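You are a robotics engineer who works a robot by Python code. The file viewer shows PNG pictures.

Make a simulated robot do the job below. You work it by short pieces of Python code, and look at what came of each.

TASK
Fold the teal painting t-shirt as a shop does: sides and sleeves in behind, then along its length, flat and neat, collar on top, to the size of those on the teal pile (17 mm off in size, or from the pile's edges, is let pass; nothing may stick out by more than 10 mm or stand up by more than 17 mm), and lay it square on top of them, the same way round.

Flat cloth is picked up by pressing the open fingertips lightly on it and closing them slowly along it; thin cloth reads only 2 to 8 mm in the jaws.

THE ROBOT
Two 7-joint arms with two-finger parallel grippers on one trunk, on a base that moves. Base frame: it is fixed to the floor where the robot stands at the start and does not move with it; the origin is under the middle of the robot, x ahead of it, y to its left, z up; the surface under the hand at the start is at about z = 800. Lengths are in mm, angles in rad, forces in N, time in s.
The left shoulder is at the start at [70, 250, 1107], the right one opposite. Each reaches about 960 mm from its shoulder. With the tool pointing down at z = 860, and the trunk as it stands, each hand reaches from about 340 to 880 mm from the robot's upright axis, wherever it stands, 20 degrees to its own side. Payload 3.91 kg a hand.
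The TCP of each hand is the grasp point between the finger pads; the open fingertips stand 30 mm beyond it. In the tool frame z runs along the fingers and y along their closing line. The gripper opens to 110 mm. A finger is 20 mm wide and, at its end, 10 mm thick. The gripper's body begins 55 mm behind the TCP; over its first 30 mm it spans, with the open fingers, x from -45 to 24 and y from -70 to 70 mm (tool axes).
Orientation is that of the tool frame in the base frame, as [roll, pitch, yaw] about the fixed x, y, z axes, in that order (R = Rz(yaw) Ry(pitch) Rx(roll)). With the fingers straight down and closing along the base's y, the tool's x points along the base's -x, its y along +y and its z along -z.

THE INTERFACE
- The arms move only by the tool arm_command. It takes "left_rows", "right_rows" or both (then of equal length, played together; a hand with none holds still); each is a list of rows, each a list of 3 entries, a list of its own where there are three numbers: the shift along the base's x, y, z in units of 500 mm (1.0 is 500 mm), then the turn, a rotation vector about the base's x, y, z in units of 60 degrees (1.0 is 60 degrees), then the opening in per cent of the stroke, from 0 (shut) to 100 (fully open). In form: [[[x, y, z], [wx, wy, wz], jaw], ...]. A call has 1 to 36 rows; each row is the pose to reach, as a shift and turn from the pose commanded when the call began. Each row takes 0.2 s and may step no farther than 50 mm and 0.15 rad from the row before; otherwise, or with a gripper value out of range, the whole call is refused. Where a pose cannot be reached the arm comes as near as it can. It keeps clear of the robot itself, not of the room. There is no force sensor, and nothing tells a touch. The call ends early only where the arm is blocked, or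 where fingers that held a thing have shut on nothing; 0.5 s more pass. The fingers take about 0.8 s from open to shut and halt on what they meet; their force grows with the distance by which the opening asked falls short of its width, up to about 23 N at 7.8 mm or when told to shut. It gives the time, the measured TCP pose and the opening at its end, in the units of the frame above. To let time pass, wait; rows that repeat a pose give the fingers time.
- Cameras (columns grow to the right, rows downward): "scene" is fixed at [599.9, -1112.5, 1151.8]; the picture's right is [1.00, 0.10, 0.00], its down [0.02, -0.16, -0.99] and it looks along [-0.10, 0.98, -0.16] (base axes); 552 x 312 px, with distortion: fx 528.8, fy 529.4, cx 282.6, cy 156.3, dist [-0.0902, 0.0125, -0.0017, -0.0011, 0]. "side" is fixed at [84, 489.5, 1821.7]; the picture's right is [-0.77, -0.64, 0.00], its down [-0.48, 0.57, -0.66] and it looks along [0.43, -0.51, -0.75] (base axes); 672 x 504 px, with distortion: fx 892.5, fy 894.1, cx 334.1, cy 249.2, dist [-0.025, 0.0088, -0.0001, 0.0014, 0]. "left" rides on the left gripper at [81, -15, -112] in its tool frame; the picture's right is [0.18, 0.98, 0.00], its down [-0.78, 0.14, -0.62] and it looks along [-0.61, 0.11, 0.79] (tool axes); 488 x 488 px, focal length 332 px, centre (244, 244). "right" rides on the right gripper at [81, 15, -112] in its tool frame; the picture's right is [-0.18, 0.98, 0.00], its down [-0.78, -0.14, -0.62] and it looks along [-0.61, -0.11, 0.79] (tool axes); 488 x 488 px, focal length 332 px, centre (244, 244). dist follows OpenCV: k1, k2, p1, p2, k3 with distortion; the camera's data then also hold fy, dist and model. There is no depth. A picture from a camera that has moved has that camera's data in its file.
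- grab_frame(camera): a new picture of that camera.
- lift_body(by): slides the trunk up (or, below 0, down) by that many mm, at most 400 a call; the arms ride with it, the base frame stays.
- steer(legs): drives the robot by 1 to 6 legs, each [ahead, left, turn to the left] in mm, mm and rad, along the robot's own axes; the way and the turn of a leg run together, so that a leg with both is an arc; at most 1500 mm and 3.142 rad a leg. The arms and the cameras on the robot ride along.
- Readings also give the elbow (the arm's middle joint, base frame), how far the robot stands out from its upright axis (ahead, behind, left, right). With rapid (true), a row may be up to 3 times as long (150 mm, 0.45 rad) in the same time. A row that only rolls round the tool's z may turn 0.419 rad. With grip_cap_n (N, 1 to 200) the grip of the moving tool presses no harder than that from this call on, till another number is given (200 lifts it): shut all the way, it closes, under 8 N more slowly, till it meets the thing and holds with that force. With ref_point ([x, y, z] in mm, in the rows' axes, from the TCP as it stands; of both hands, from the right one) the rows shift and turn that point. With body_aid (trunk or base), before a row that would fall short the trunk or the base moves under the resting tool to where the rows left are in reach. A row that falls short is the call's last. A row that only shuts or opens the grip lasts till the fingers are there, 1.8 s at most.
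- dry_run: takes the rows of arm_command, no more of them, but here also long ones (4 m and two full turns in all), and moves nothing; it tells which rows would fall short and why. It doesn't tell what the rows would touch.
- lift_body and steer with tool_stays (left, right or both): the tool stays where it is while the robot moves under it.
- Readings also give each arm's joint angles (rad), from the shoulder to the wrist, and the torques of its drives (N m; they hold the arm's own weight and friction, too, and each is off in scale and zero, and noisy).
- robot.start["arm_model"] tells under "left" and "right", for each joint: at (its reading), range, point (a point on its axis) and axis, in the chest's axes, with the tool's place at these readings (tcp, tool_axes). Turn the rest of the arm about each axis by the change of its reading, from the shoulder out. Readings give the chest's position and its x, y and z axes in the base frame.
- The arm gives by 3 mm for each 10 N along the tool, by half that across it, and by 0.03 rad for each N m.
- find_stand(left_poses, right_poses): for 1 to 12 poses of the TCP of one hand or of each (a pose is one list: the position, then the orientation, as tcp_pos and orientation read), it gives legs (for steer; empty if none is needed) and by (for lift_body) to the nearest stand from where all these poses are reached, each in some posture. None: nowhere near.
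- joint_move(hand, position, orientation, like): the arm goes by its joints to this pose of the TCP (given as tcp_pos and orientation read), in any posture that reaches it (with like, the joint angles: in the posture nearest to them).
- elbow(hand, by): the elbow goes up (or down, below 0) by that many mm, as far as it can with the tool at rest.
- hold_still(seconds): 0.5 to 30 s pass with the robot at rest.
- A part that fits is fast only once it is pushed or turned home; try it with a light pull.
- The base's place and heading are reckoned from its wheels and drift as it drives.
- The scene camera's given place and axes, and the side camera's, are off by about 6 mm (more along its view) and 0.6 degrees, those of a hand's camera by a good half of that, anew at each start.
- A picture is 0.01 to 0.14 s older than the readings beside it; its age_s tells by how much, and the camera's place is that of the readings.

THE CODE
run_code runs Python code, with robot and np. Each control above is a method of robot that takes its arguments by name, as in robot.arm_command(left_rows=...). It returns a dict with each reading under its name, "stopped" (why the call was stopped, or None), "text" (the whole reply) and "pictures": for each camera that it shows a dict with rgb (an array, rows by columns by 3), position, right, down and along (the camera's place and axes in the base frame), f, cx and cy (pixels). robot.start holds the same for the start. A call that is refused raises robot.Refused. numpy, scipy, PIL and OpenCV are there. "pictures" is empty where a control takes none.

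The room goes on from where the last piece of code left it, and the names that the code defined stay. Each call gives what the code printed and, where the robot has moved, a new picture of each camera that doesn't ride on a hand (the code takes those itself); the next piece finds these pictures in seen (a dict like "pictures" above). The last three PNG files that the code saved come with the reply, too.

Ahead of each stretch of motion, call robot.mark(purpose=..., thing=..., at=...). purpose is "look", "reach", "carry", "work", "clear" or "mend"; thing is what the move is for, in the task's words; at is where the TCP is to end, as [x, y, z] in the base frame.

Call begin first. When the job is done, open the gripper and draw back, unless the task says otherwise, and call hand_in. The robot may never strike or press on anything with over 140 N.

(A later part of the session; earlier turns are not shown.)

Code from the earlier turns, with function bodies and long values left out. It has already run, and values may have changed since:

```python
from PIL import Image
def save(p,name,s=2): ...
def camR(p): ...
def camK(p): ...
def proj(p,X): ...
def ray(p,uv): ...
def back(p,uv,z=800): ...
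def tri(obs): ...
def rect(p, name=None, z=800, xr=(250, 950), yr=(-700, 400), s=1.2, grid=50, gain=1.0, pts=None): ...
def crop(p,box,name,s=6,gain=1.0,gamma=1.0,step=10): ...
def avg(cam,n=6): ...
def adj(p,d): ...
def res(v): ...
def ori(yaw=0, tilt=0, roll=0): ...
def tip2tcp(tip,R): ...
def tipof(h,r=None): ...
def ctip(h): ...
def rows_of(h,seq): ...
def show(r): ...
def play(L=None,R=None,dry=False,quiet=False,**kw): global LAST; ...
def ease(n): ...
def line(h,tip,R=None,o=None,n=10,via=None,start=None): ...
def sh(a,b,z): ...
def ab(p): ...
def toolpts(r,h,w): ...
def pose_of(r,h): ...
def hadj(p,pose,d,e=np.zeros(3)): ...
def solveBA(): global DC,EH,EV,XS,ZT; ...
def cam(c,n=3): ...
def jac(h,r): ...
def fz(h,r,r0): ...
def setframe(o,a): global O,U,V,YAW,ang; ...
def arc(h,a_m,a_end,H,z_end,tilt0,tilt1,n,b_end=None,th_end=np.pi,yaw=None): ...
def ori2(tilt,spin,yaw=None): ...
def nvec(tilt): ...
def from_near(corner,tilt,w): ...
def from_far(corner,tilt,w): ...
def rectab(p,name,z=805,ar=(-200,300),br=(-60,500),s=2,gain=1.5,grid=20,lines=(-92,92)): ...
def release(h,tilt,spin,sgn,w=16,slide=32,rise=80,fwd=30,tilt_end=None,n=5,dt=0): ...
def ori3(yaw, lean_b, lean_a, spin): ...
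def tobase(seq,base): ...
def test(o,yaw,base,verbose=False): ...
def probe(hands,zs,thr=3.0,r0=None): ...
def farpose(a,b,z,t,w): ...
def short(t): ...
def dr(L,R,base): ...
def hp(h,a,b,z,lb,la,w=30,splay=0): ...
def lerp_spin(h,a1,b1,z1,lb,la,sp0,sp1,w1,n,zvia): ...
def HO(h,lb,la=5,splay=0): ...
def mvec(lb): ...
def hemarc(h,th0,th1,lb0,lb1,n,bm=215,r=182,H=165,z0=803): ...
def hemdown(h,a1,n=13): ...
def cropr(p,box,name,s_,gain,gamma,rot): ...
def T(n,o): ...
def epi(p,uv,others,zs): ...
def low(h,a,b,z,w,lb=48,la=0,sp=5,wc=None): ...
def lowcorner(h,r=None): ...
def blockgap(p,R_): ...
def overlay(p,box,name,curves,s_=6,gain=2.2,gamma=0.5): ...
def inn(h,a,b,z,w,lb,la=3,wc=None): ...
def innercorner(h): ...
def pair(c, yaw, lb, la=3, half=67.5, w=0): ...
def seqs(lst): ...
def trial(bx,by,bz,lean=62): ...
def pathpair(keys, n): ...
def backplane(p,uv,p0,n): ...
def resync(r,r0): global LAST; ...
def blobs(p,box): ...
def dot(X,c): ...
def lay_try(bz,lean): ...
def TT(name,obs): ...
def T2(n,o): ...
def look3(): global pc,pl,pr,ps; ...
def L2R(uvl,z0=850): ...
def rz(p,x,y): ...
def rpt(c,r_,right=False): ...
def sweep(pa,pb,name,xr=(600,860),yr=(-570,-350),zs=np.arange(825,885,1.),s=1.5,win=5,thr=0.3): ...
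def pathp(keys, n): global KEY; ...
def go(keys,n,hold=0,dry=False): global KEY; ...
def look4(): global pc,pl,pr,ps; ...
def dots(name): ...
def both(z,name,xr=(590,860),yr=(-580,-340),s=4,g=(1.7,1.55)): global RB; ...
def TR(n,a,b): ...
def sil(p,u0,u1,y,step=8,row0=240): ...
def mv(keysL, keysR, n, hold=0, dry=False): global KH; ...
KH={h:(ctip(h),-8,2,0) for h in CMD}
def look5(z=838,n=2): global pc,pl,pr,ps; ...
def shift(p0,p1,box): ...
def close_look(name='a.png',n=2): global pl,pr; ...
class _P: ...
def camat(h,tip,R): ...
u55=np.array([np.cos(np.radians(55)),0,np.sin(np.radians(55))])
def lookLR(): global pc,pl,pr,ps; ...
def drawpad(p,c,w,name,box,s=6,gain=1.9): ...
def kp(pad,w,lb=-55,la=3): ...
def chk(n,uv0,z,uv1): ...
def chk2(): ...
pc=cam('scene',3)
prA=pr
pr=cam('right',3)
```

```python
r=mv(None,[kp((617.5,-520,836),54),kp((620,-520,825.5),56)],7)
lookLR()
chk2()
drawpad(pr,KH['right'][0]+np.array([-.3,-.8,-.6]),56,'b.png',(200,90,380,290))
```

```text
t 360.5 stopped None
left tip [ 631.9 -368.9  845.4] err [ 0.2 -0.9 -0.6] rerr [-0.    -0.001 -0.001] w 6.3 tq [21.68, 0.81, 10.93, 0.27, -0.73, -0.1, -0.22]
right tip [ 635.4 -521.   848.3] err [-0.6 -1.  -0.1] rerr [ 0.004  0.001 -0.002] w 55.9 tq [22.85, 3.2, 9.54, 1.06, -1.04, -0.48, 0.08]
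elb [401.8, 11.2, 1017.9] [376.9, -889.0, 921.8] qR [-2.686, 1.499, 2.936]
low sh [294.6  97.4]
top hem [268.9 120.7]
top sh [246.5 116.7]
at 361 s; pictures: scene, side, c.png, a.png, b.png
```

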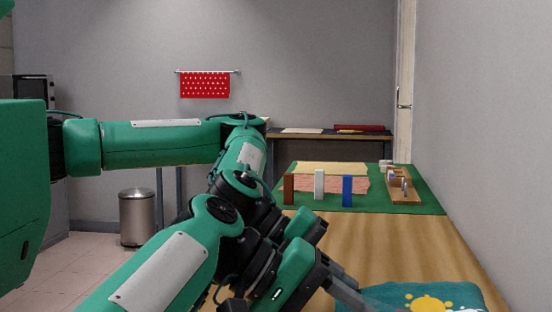

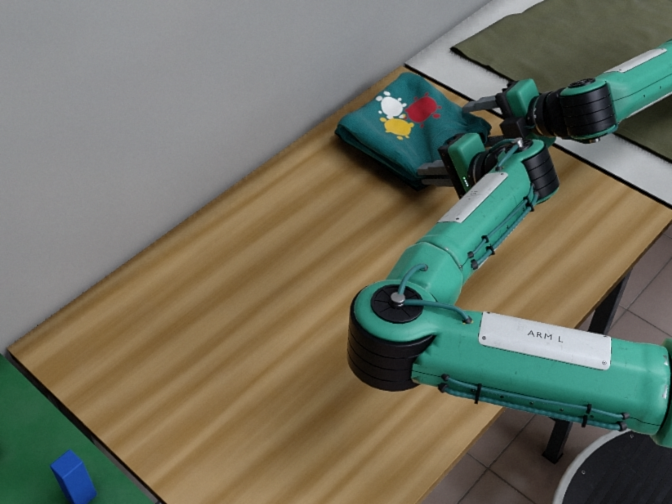

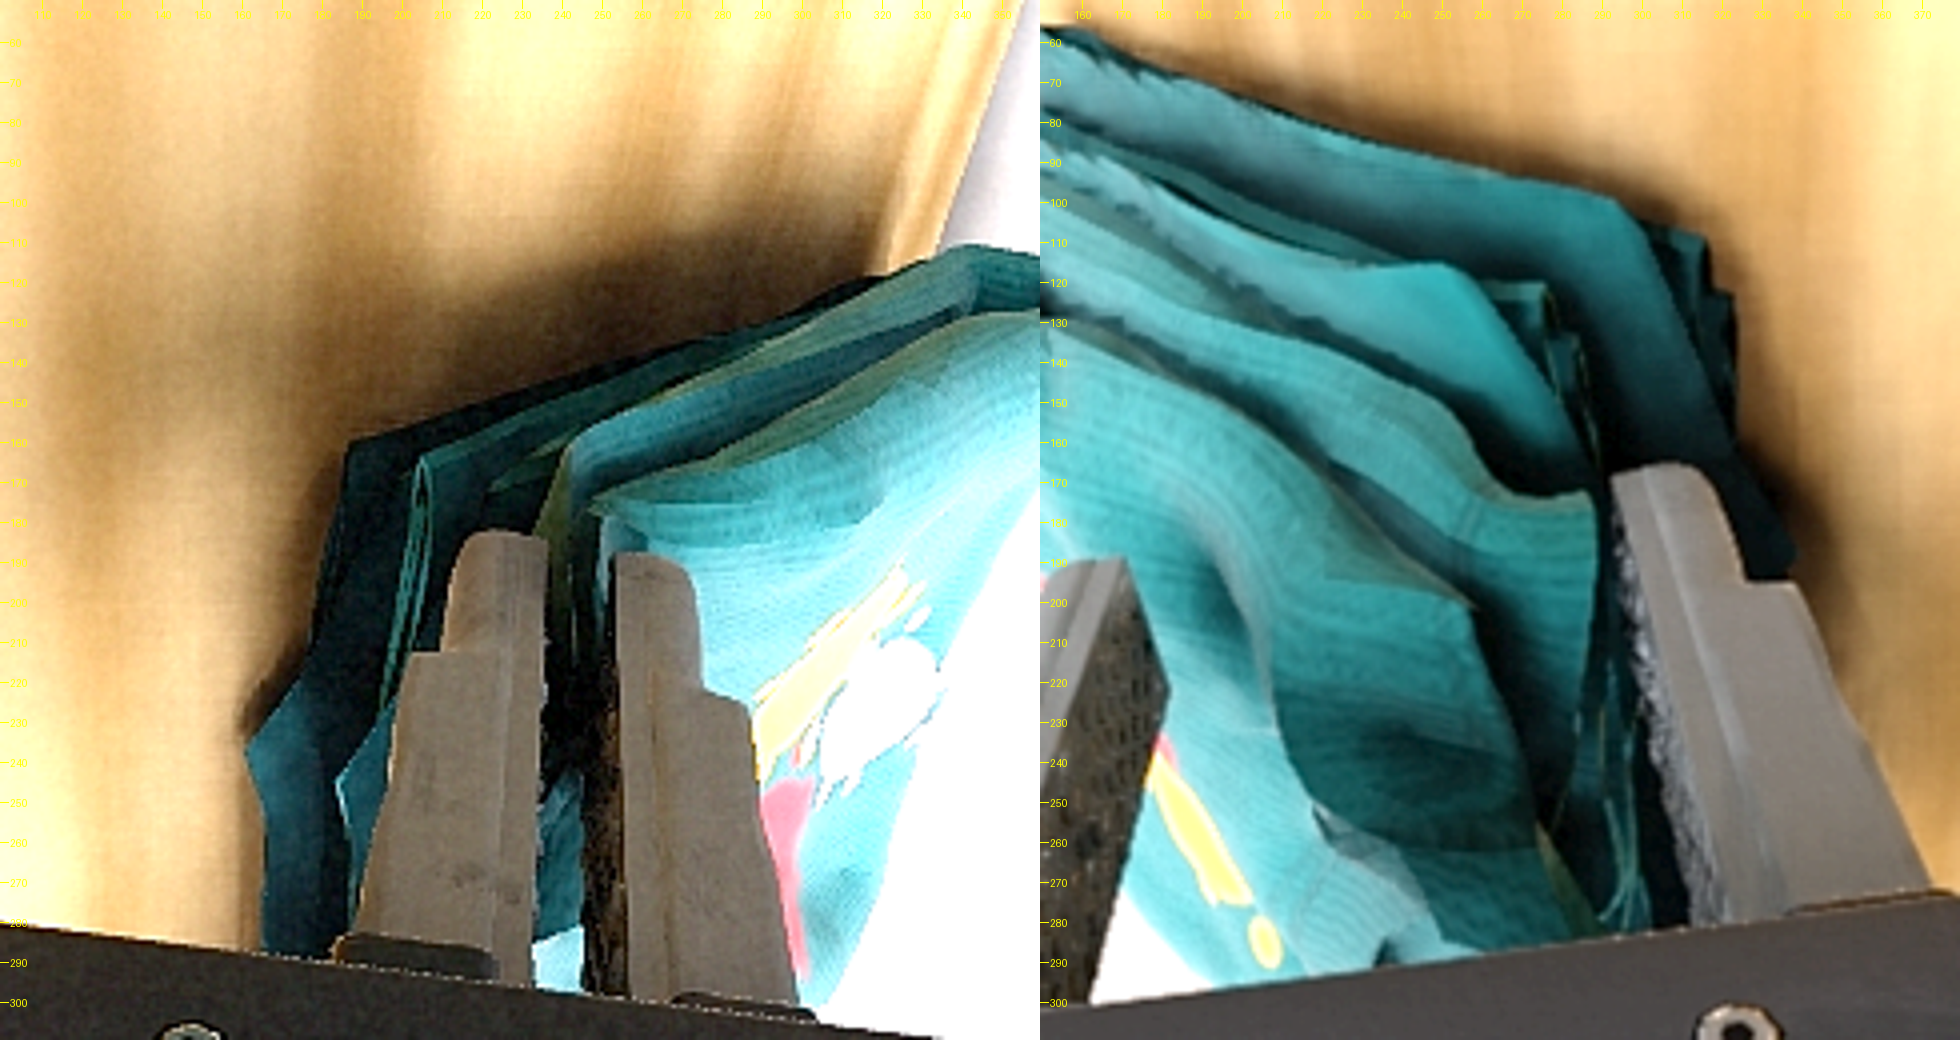

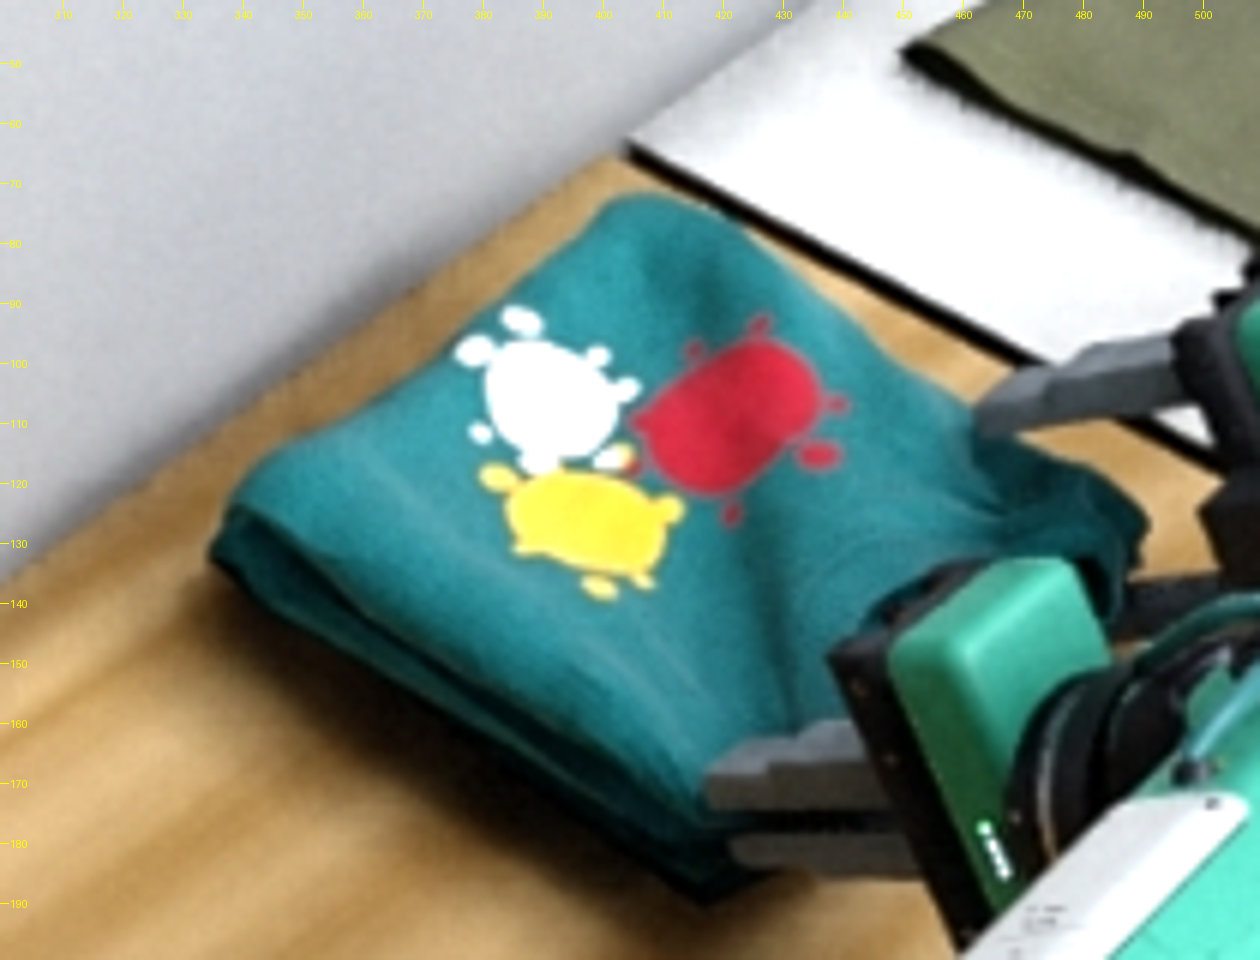

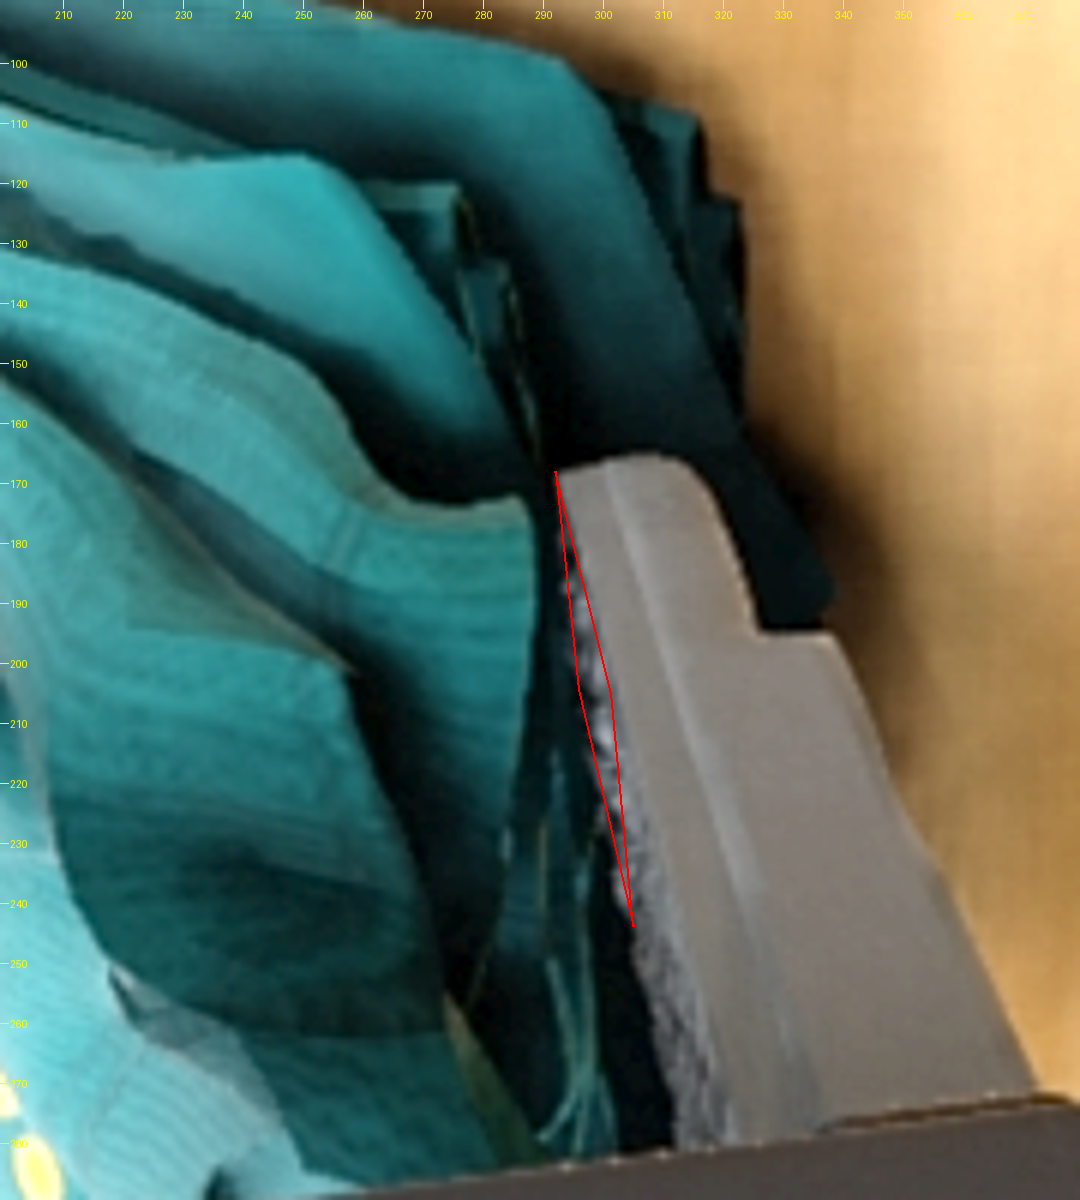

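```python
r=mv(None,[kp((620.5,-520,833),42),kp((622.5,-520,839),22),(np.array([623.5,-520,840])+3.2*u55,-55,3,0)],12,hold=3)
lookLR()
chk2()
```

```text
t 364.5 stopped None
left tip [ 631.9 -368.8  845.4] err [ 0.2 -0.8 -0.6] rerr [-0.    -0.001 -0.001] w 6.3 tq [22.1, 0.84, 10.48, -0.13, -0.87, -0.02, -0.22]
right tip [ 625.4 -520.9  842.1] err [ 0.  -0.9 -0.5] rerr [ 0.005  0.    -0.001] w 8.1 tq [22.61, 3.25, 9.38, 2.06, -0.77, -0.33, 0.15]
elb [401.8, 11.2, 1017.9] [374.1, -891.1, 917.1] qR [-2.705, 1.511, 2.95]
low sh [270.2  97.7]
top hem [246.4 120.3]
top sh [224.5 116.5]
at 368 s; pictures: scene, side, c.png, a.png
```

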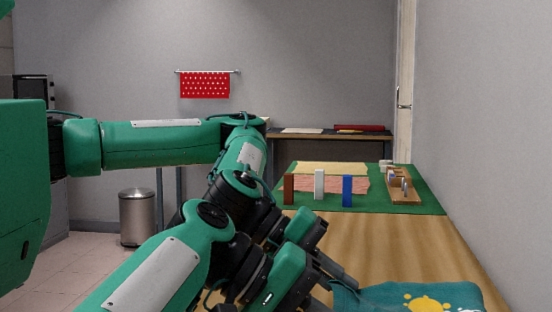

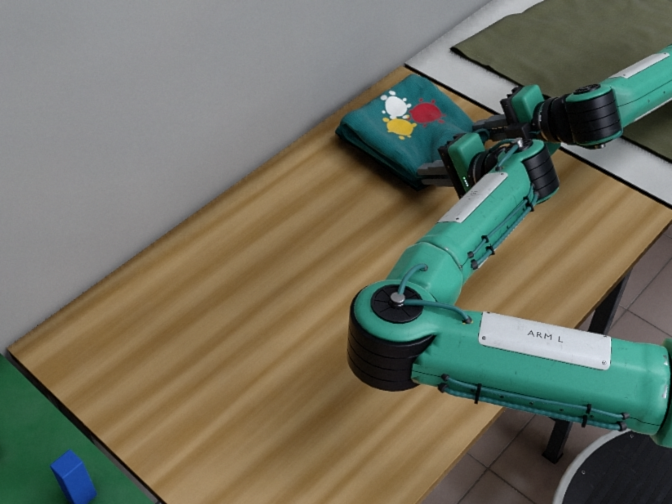

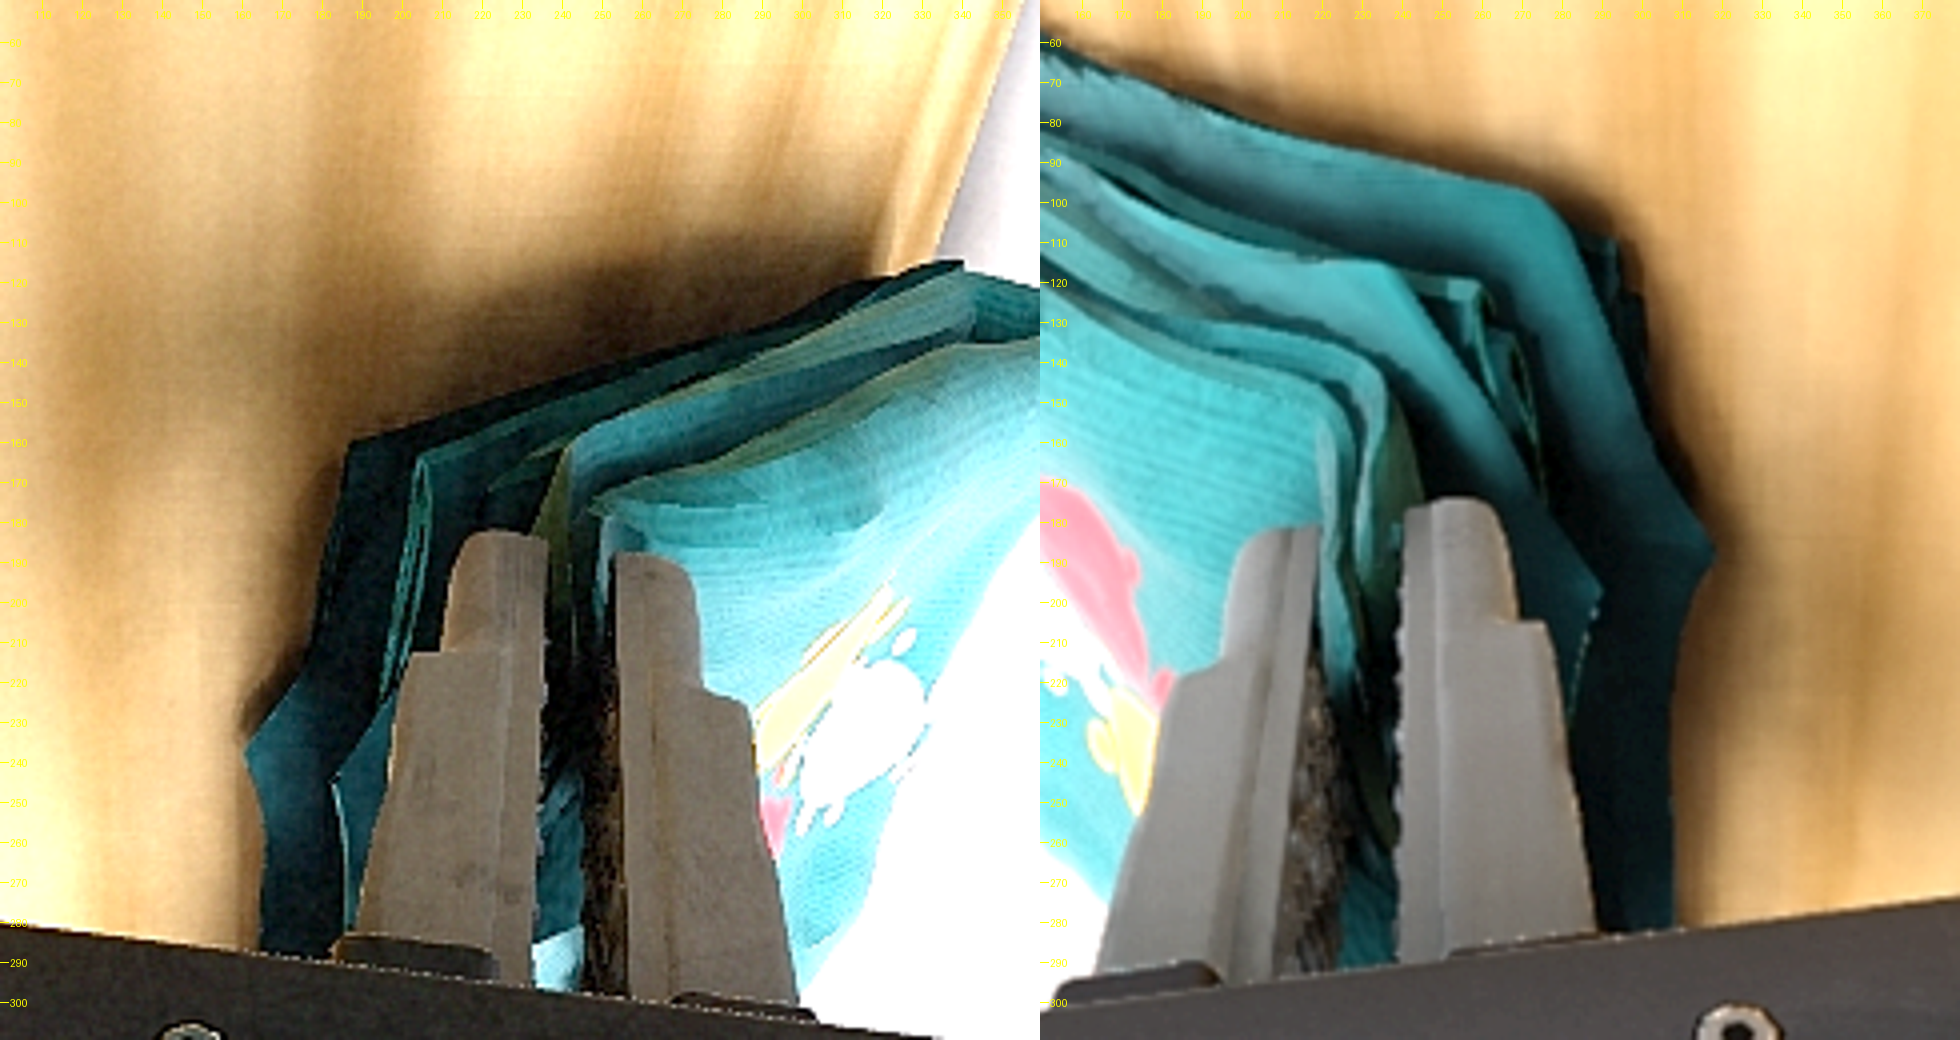

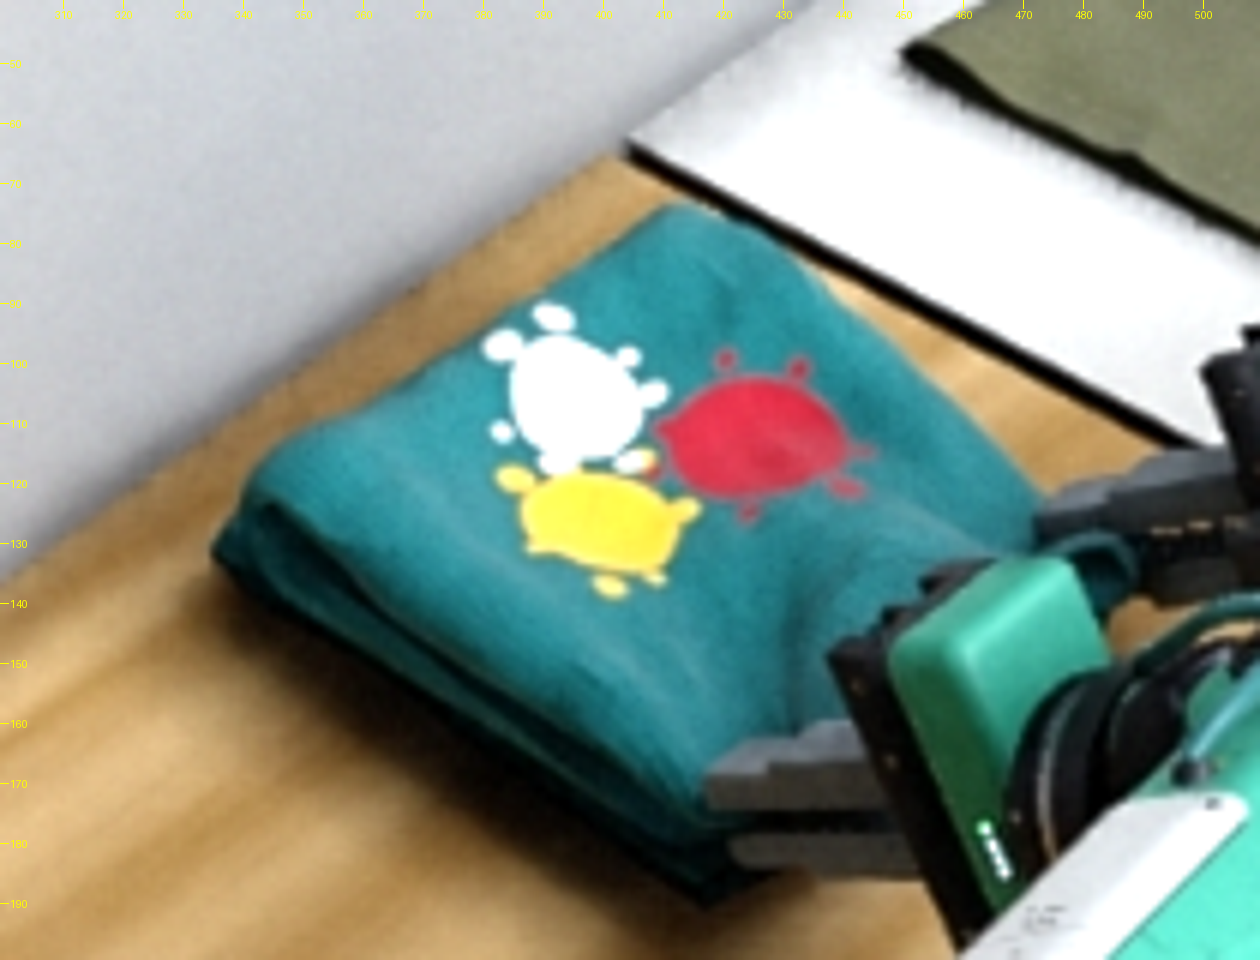

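```python
robot.mark(purpose="mend",thing="teal painting t-shirt, lay it square on the pile",at=[612,-374,895])
r=mv([((637,-374,878),-55,3,0)],[((630,-531,875),-55,3,0)],8)
lookLR()
crop(pc,(280,230,500,312),'b.png',7,1.7,0.8)
```

```text
t 371.6 stopped None
left tip [ 636.7 -374.9  877.6] err [-0.3 -0.9 -0.4] rerr [ 0.     0.001 -0.001] w 6.3 tq [22.09, 1.62, 10.99, 0.18, -0.99, -0.03, -0.12]
right tip [ 629.7 -531.9  874.3] err [-0.3 -0.9 -0.7] rerr [ 0.006  0.002 -0.   ] w 8.1 tq [23.71, 3.23, 10.13, 1.29, -0.98, -0.36, 0.15]
elb [404.2, 5.1, 1041.0] [374.1, -898.9, 935.8] qR [-2.628, 1.518, 2.916]
at 372 s; pictures: scene, side, c.png, a.png, b.png
```

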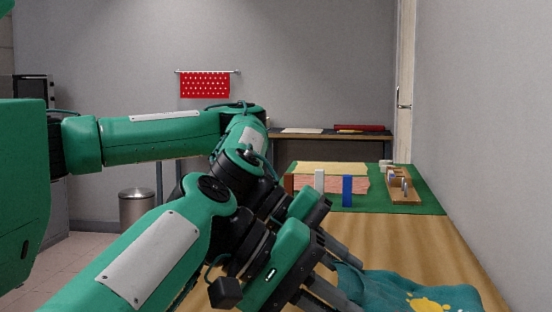

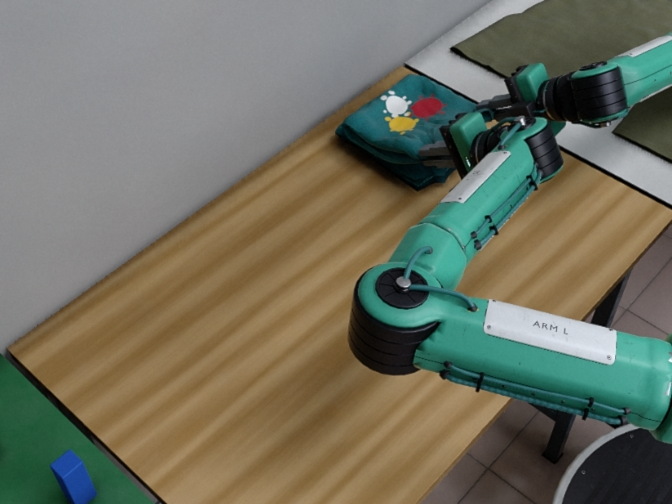

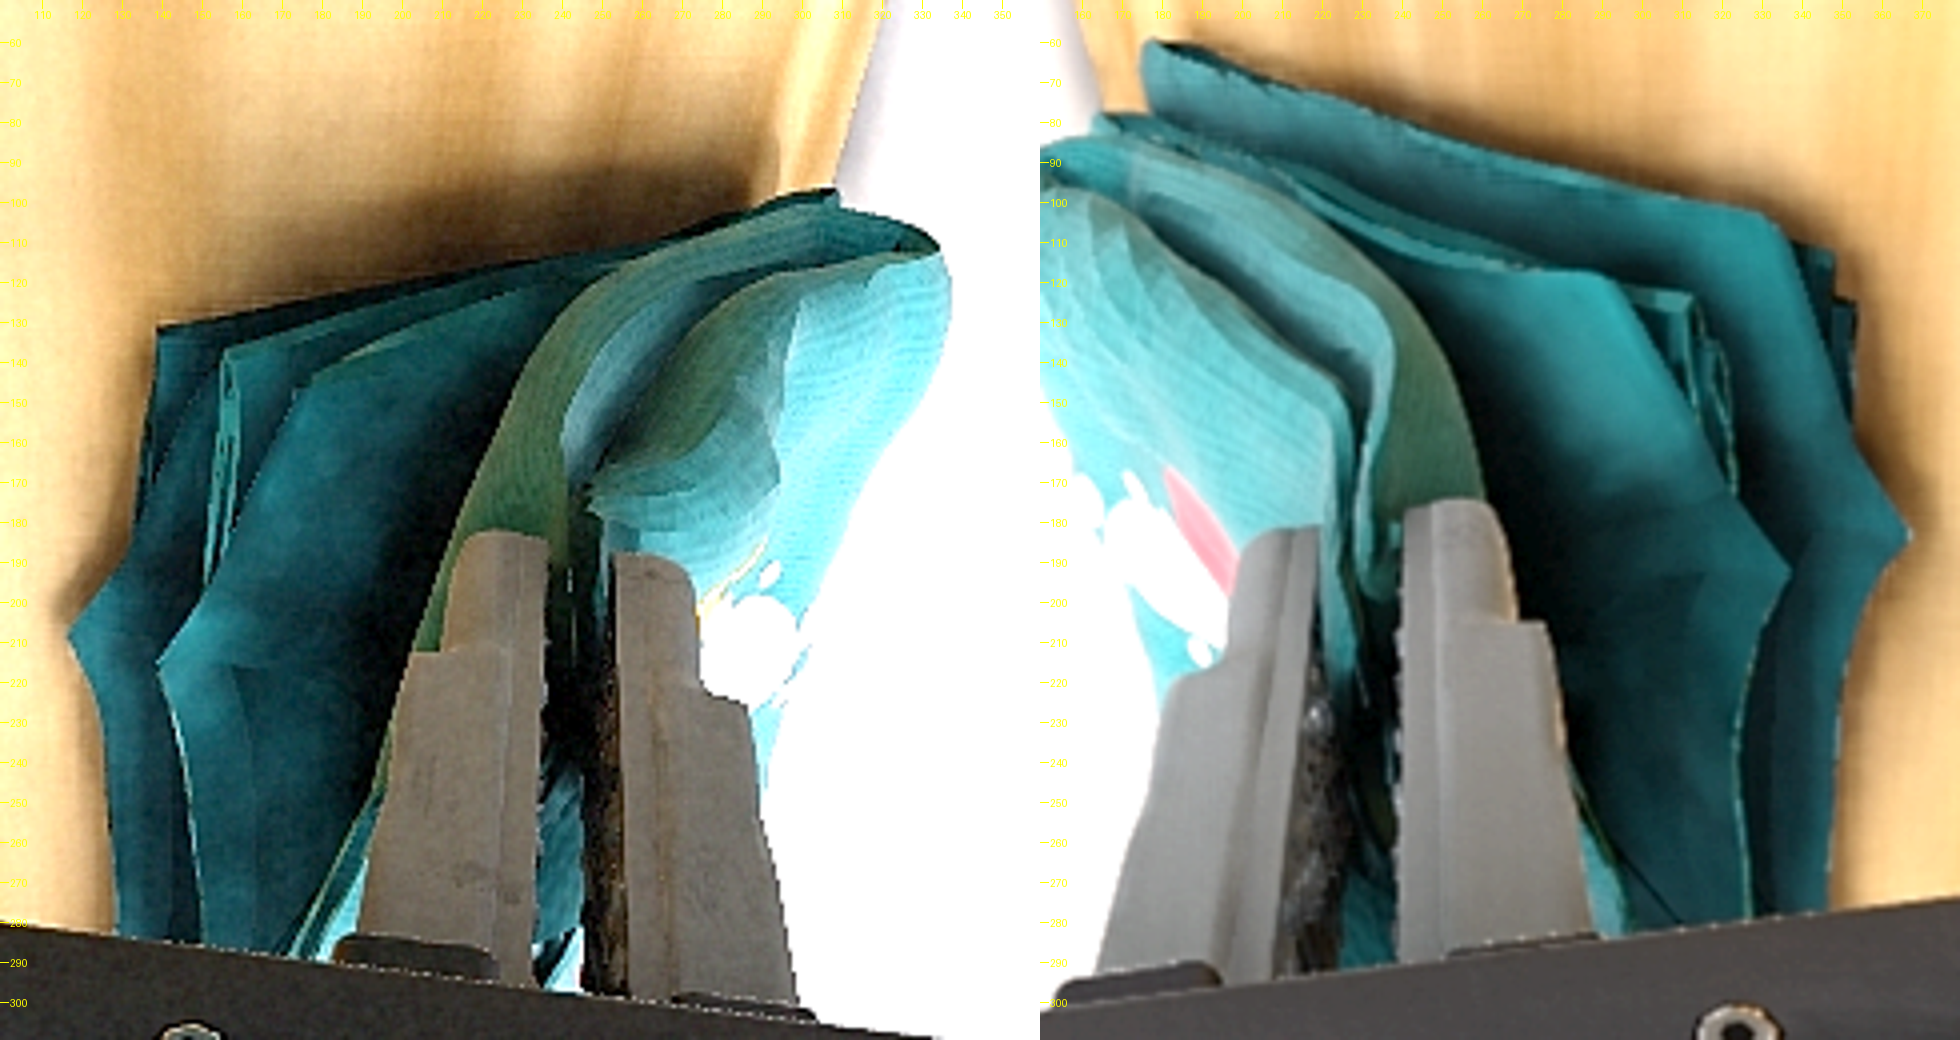

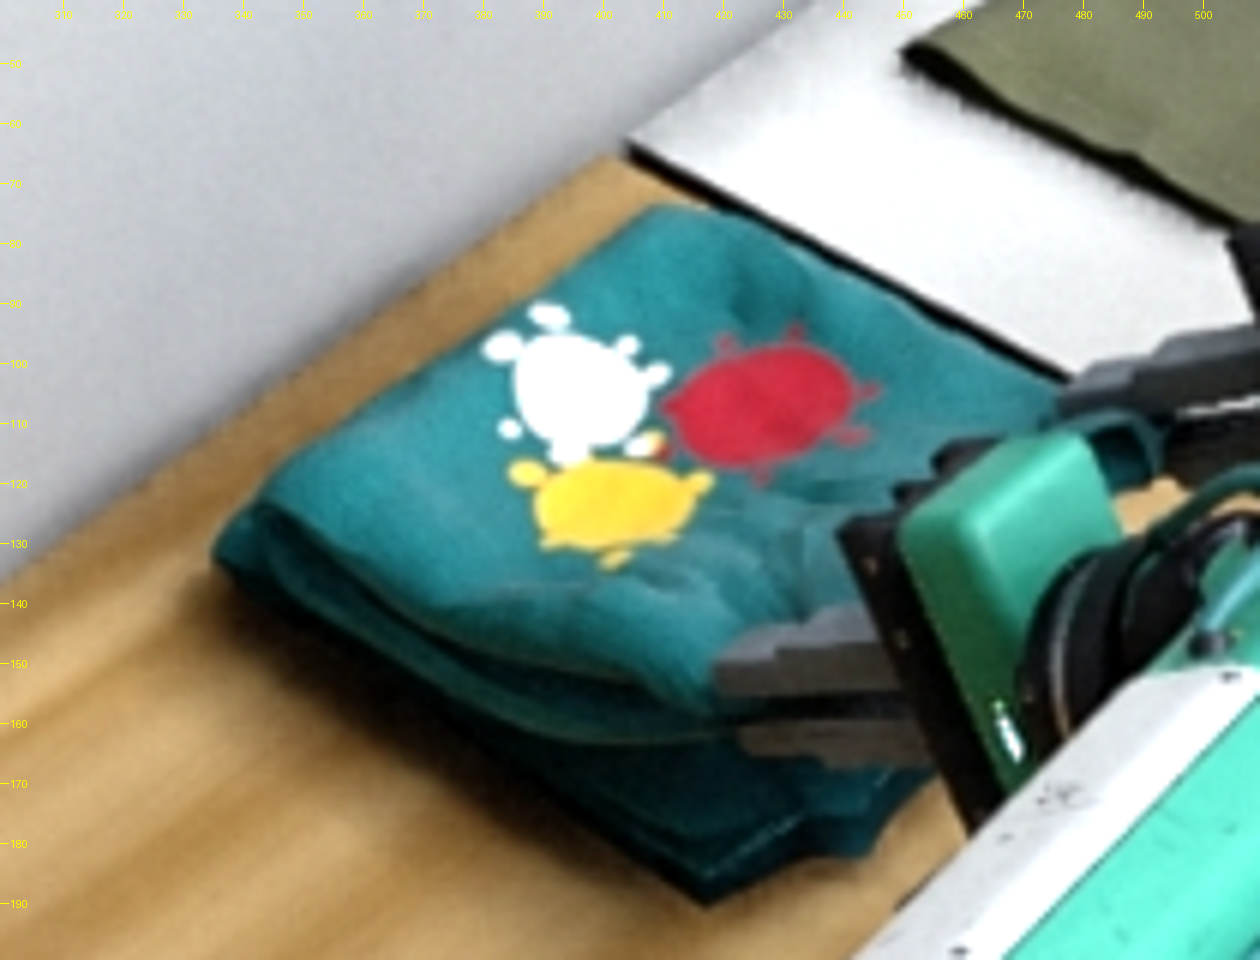

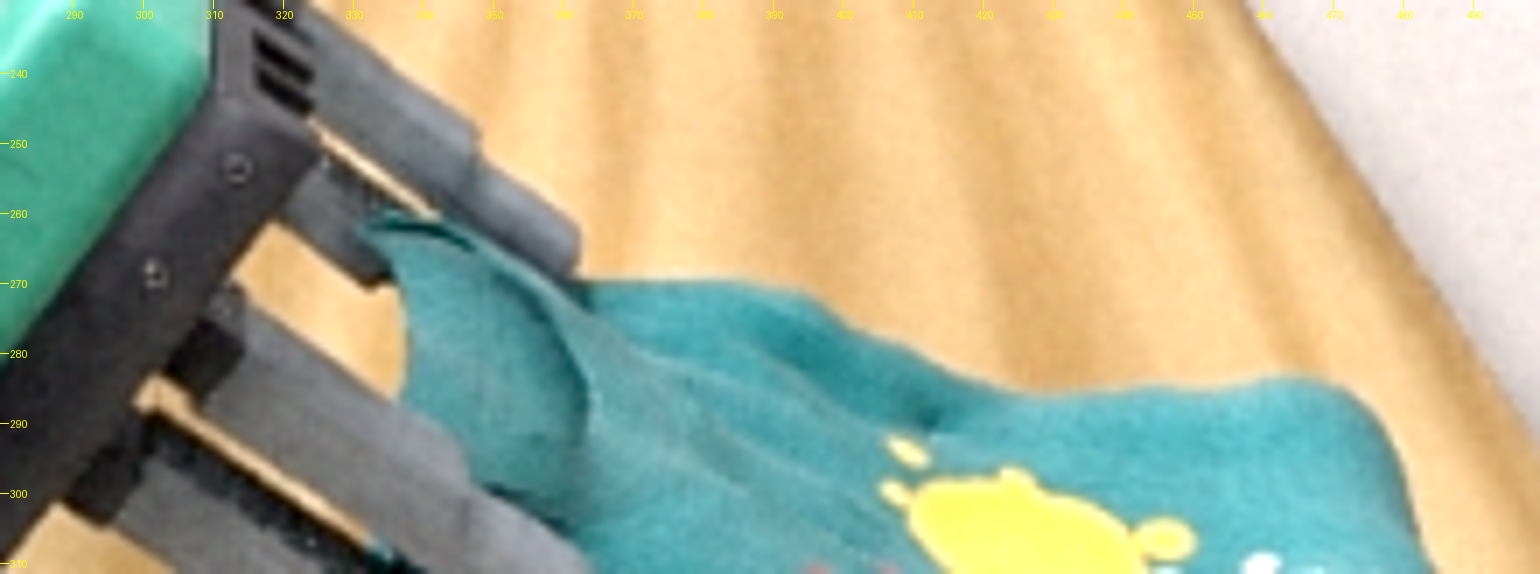

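```python
arc=[(651,915,-55),(690,972,-54),(745,1010,-52),(798,1027,-50),(824,1031,-50)]
dxs=[3,3,2,1.5,1.5];yL=[-374,-374,-374,-374,-374];yR=[-533,-534,-535,-536,-536]
KL=[((x+d,y,z),lb,3,0) for (x,z,lb),d,y in zip(arc,dxs,yL)];KR=[((x-d,y,z),lb,3,0) for (x,z,lb),d,y in zip(arc,dxs,yR)]
robot.mark(purpose="mend",thing="teal painting t-shirt, lay it square on the pile",at=[802,-374,1050])
r=mv(KL,KR,24,hold=3)
pl=cam('left',2);pr=cam('right',2);ps=cam('side',1);pc=cam('scene',1)
Image.fromarray(np.hstack([pl['rgb'][:320],pr['rgb'][:320]])).point(lambda v:min(255,int(255*(v*1.7/255)**0.8))).resize((1952,640),Image.BICUBIC).save('c.png')
crop(ps,(300,0,510,200),'a.png',5,1.5)
crop(pc,(380,100,552,312),'b.png',5,1.7,0.8)
```

```text
t 377.3 stopped None
left tip [ 825.6 -375.6 1030.6] err [ 0.1 -1.6 -0.4] rerr [-0.002 -0.006  0.002] w 6.3 tq [27.54, 2.14, 9.88, -1.72, -0.96, 0.44, -0.21]
right tip [ 822.6 -536.5 1029.8] err [ 0.1 -0.5 -1.2] rerr [ 0.005 -0.006 -0.003] w 8.1 tq [30.84, 2.03, 9.78, 0.27, -0.89, -0.68, 0.13]
elb [425.0, -76.7, 1102.1] [428.0, -808.1, 1029.9] qR [-2.304, 1.363, 2.428]
at 378 s; pictures: scene, side, c.png, a.png, b.png
```

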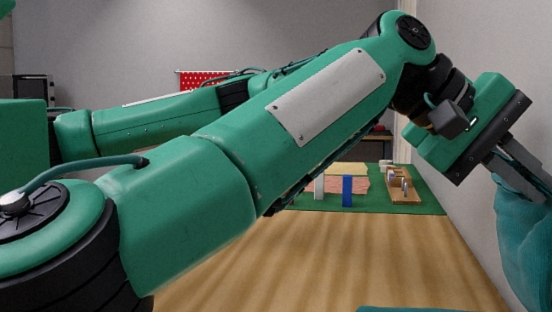

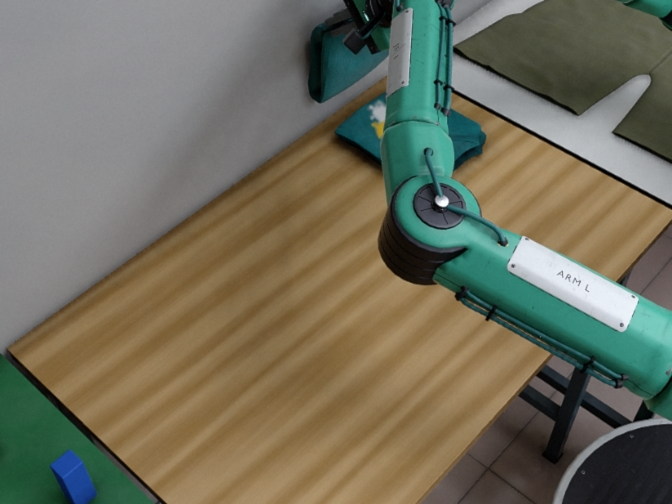

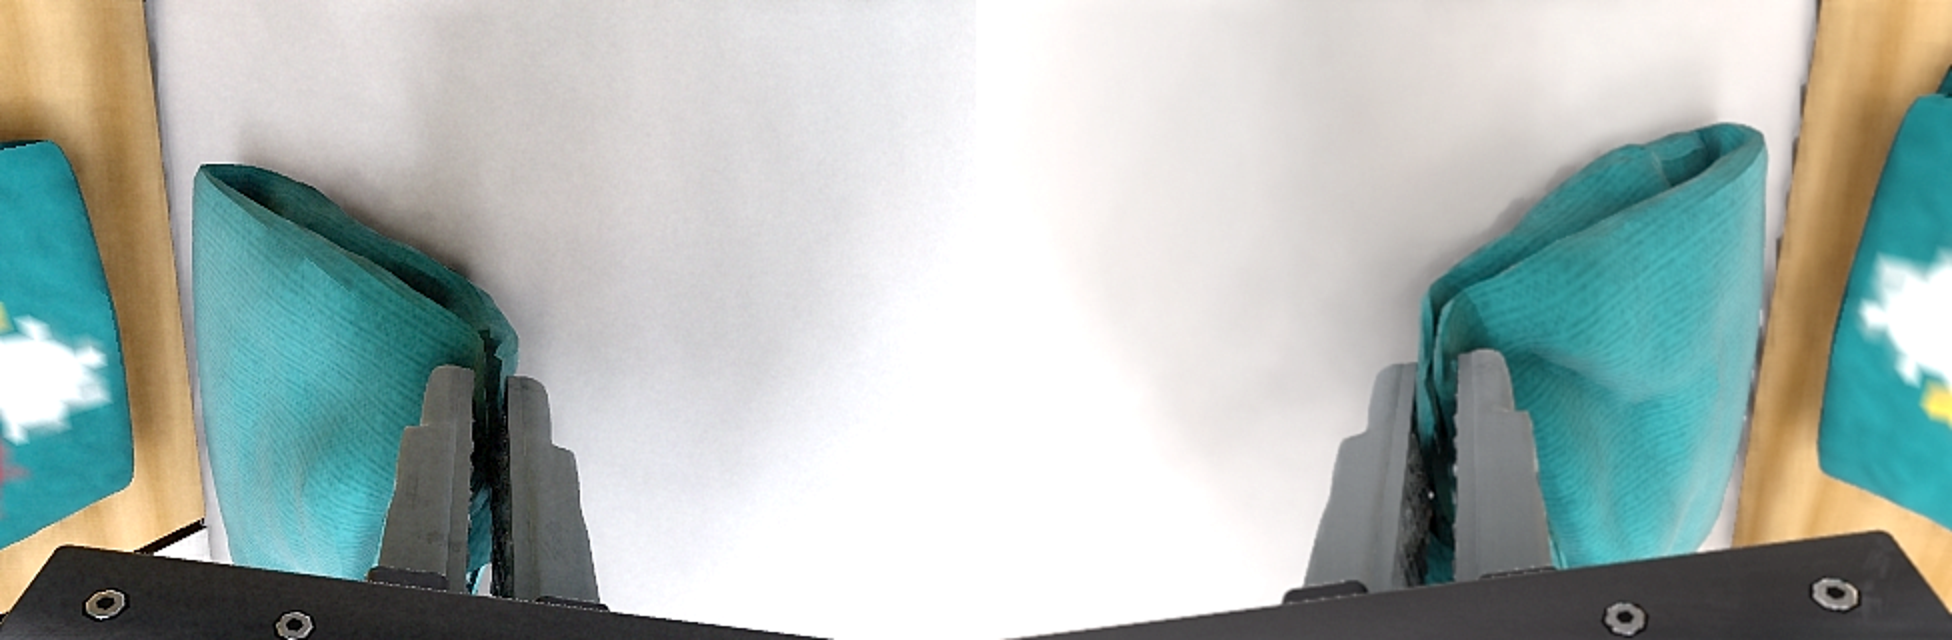

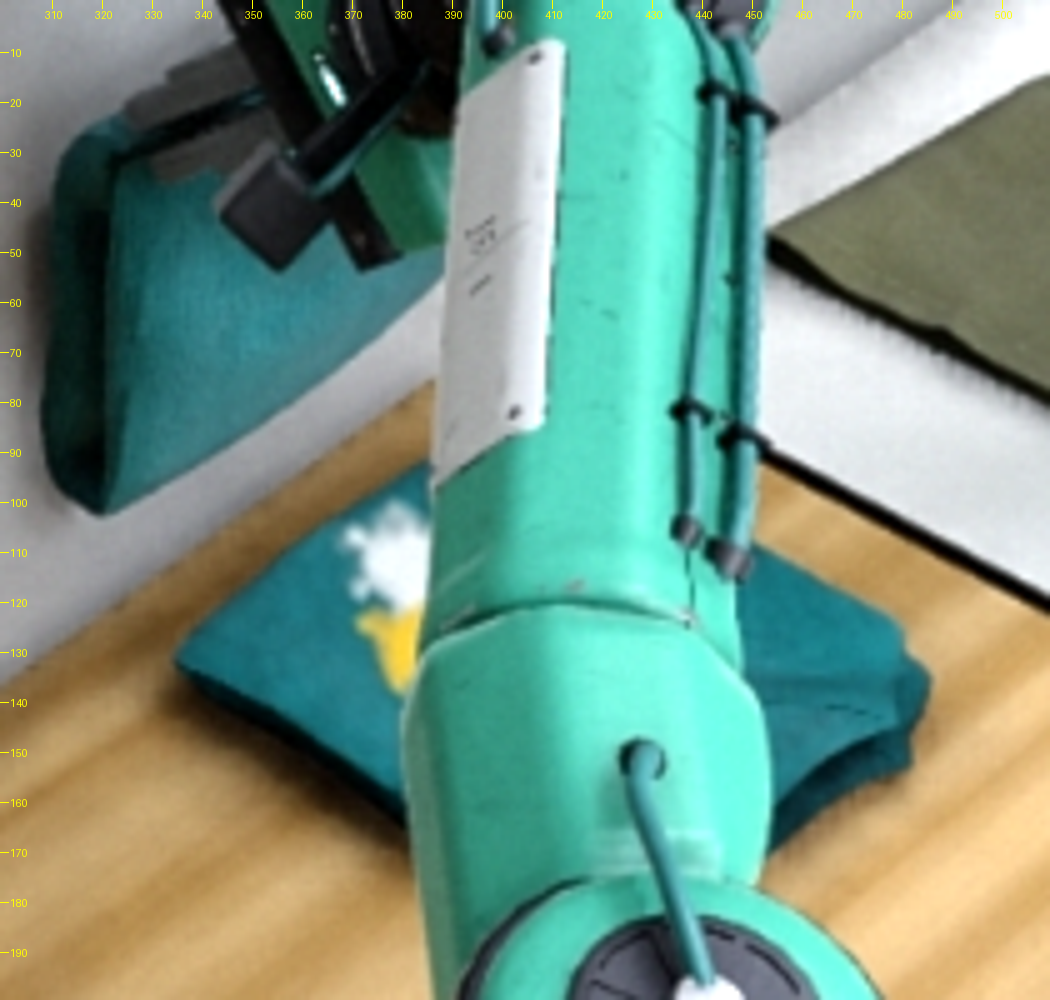

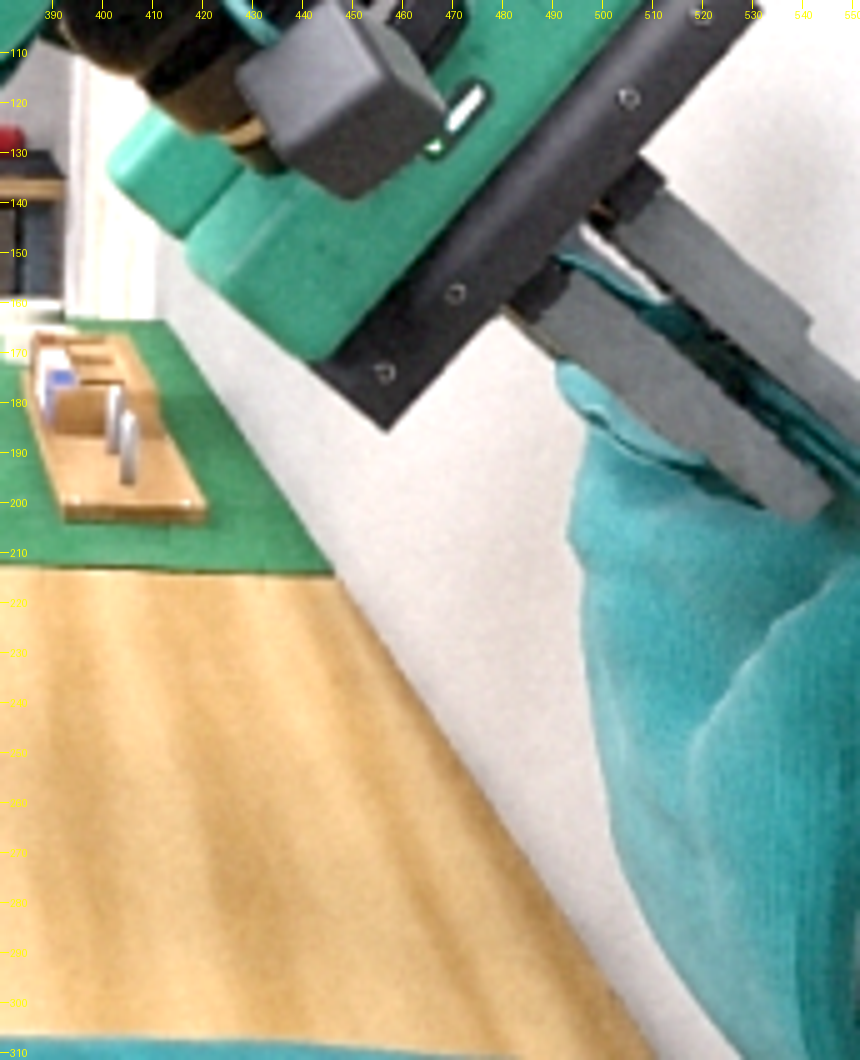

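```python
pl=cam('left',3);pr=cam('right',3);ps=cam('side',2)
crop(pl,(0,40,280,320),'a.png',4,1.7,0.8);crop(pr,(190,30,488,320),'b.png',4,1.6,0.8)
ps2=dict(ps);ps2['position']=np.array(ps['position'])-np.array([3,-19,0])
T2('fold L',[(pl,(100,84)),(ps2,(320,102))])
T2('pile FL',[(pl,(28,72)),(ps2,(334.7,132))])
for z in (815,820,825):print(z,back(pl,(28,72),z).round(0),back(pl,(66,238),z).round(0),back(pr,(469,49),z).round(0),back(pr,(422,232),z).round(0))
```

```text
fold L [ 855.7 -375.1  860.8] [[0.7, -0.3], [0.3, 0.2]]
pile FL [ 827.3 -379.9  807.2] [[0.6, -0.5], [0.4, 0.1]]
815 [ 824. -378.  815.] [ 822. -546.  815.] [ 816. -543.  815.] [ 823. -370.  815.]
820 [ 822. -376.  820.] [ 820. -541.  820.] [ 815. -545.  820.] [ 821. -375.  820.]
825 [ 820. -374.  825.] [ 818. -537.  825.] [ 813. -546.  825.] [ 819. -379.  825.]
at 378 s; pictures: a.png, b.png
```

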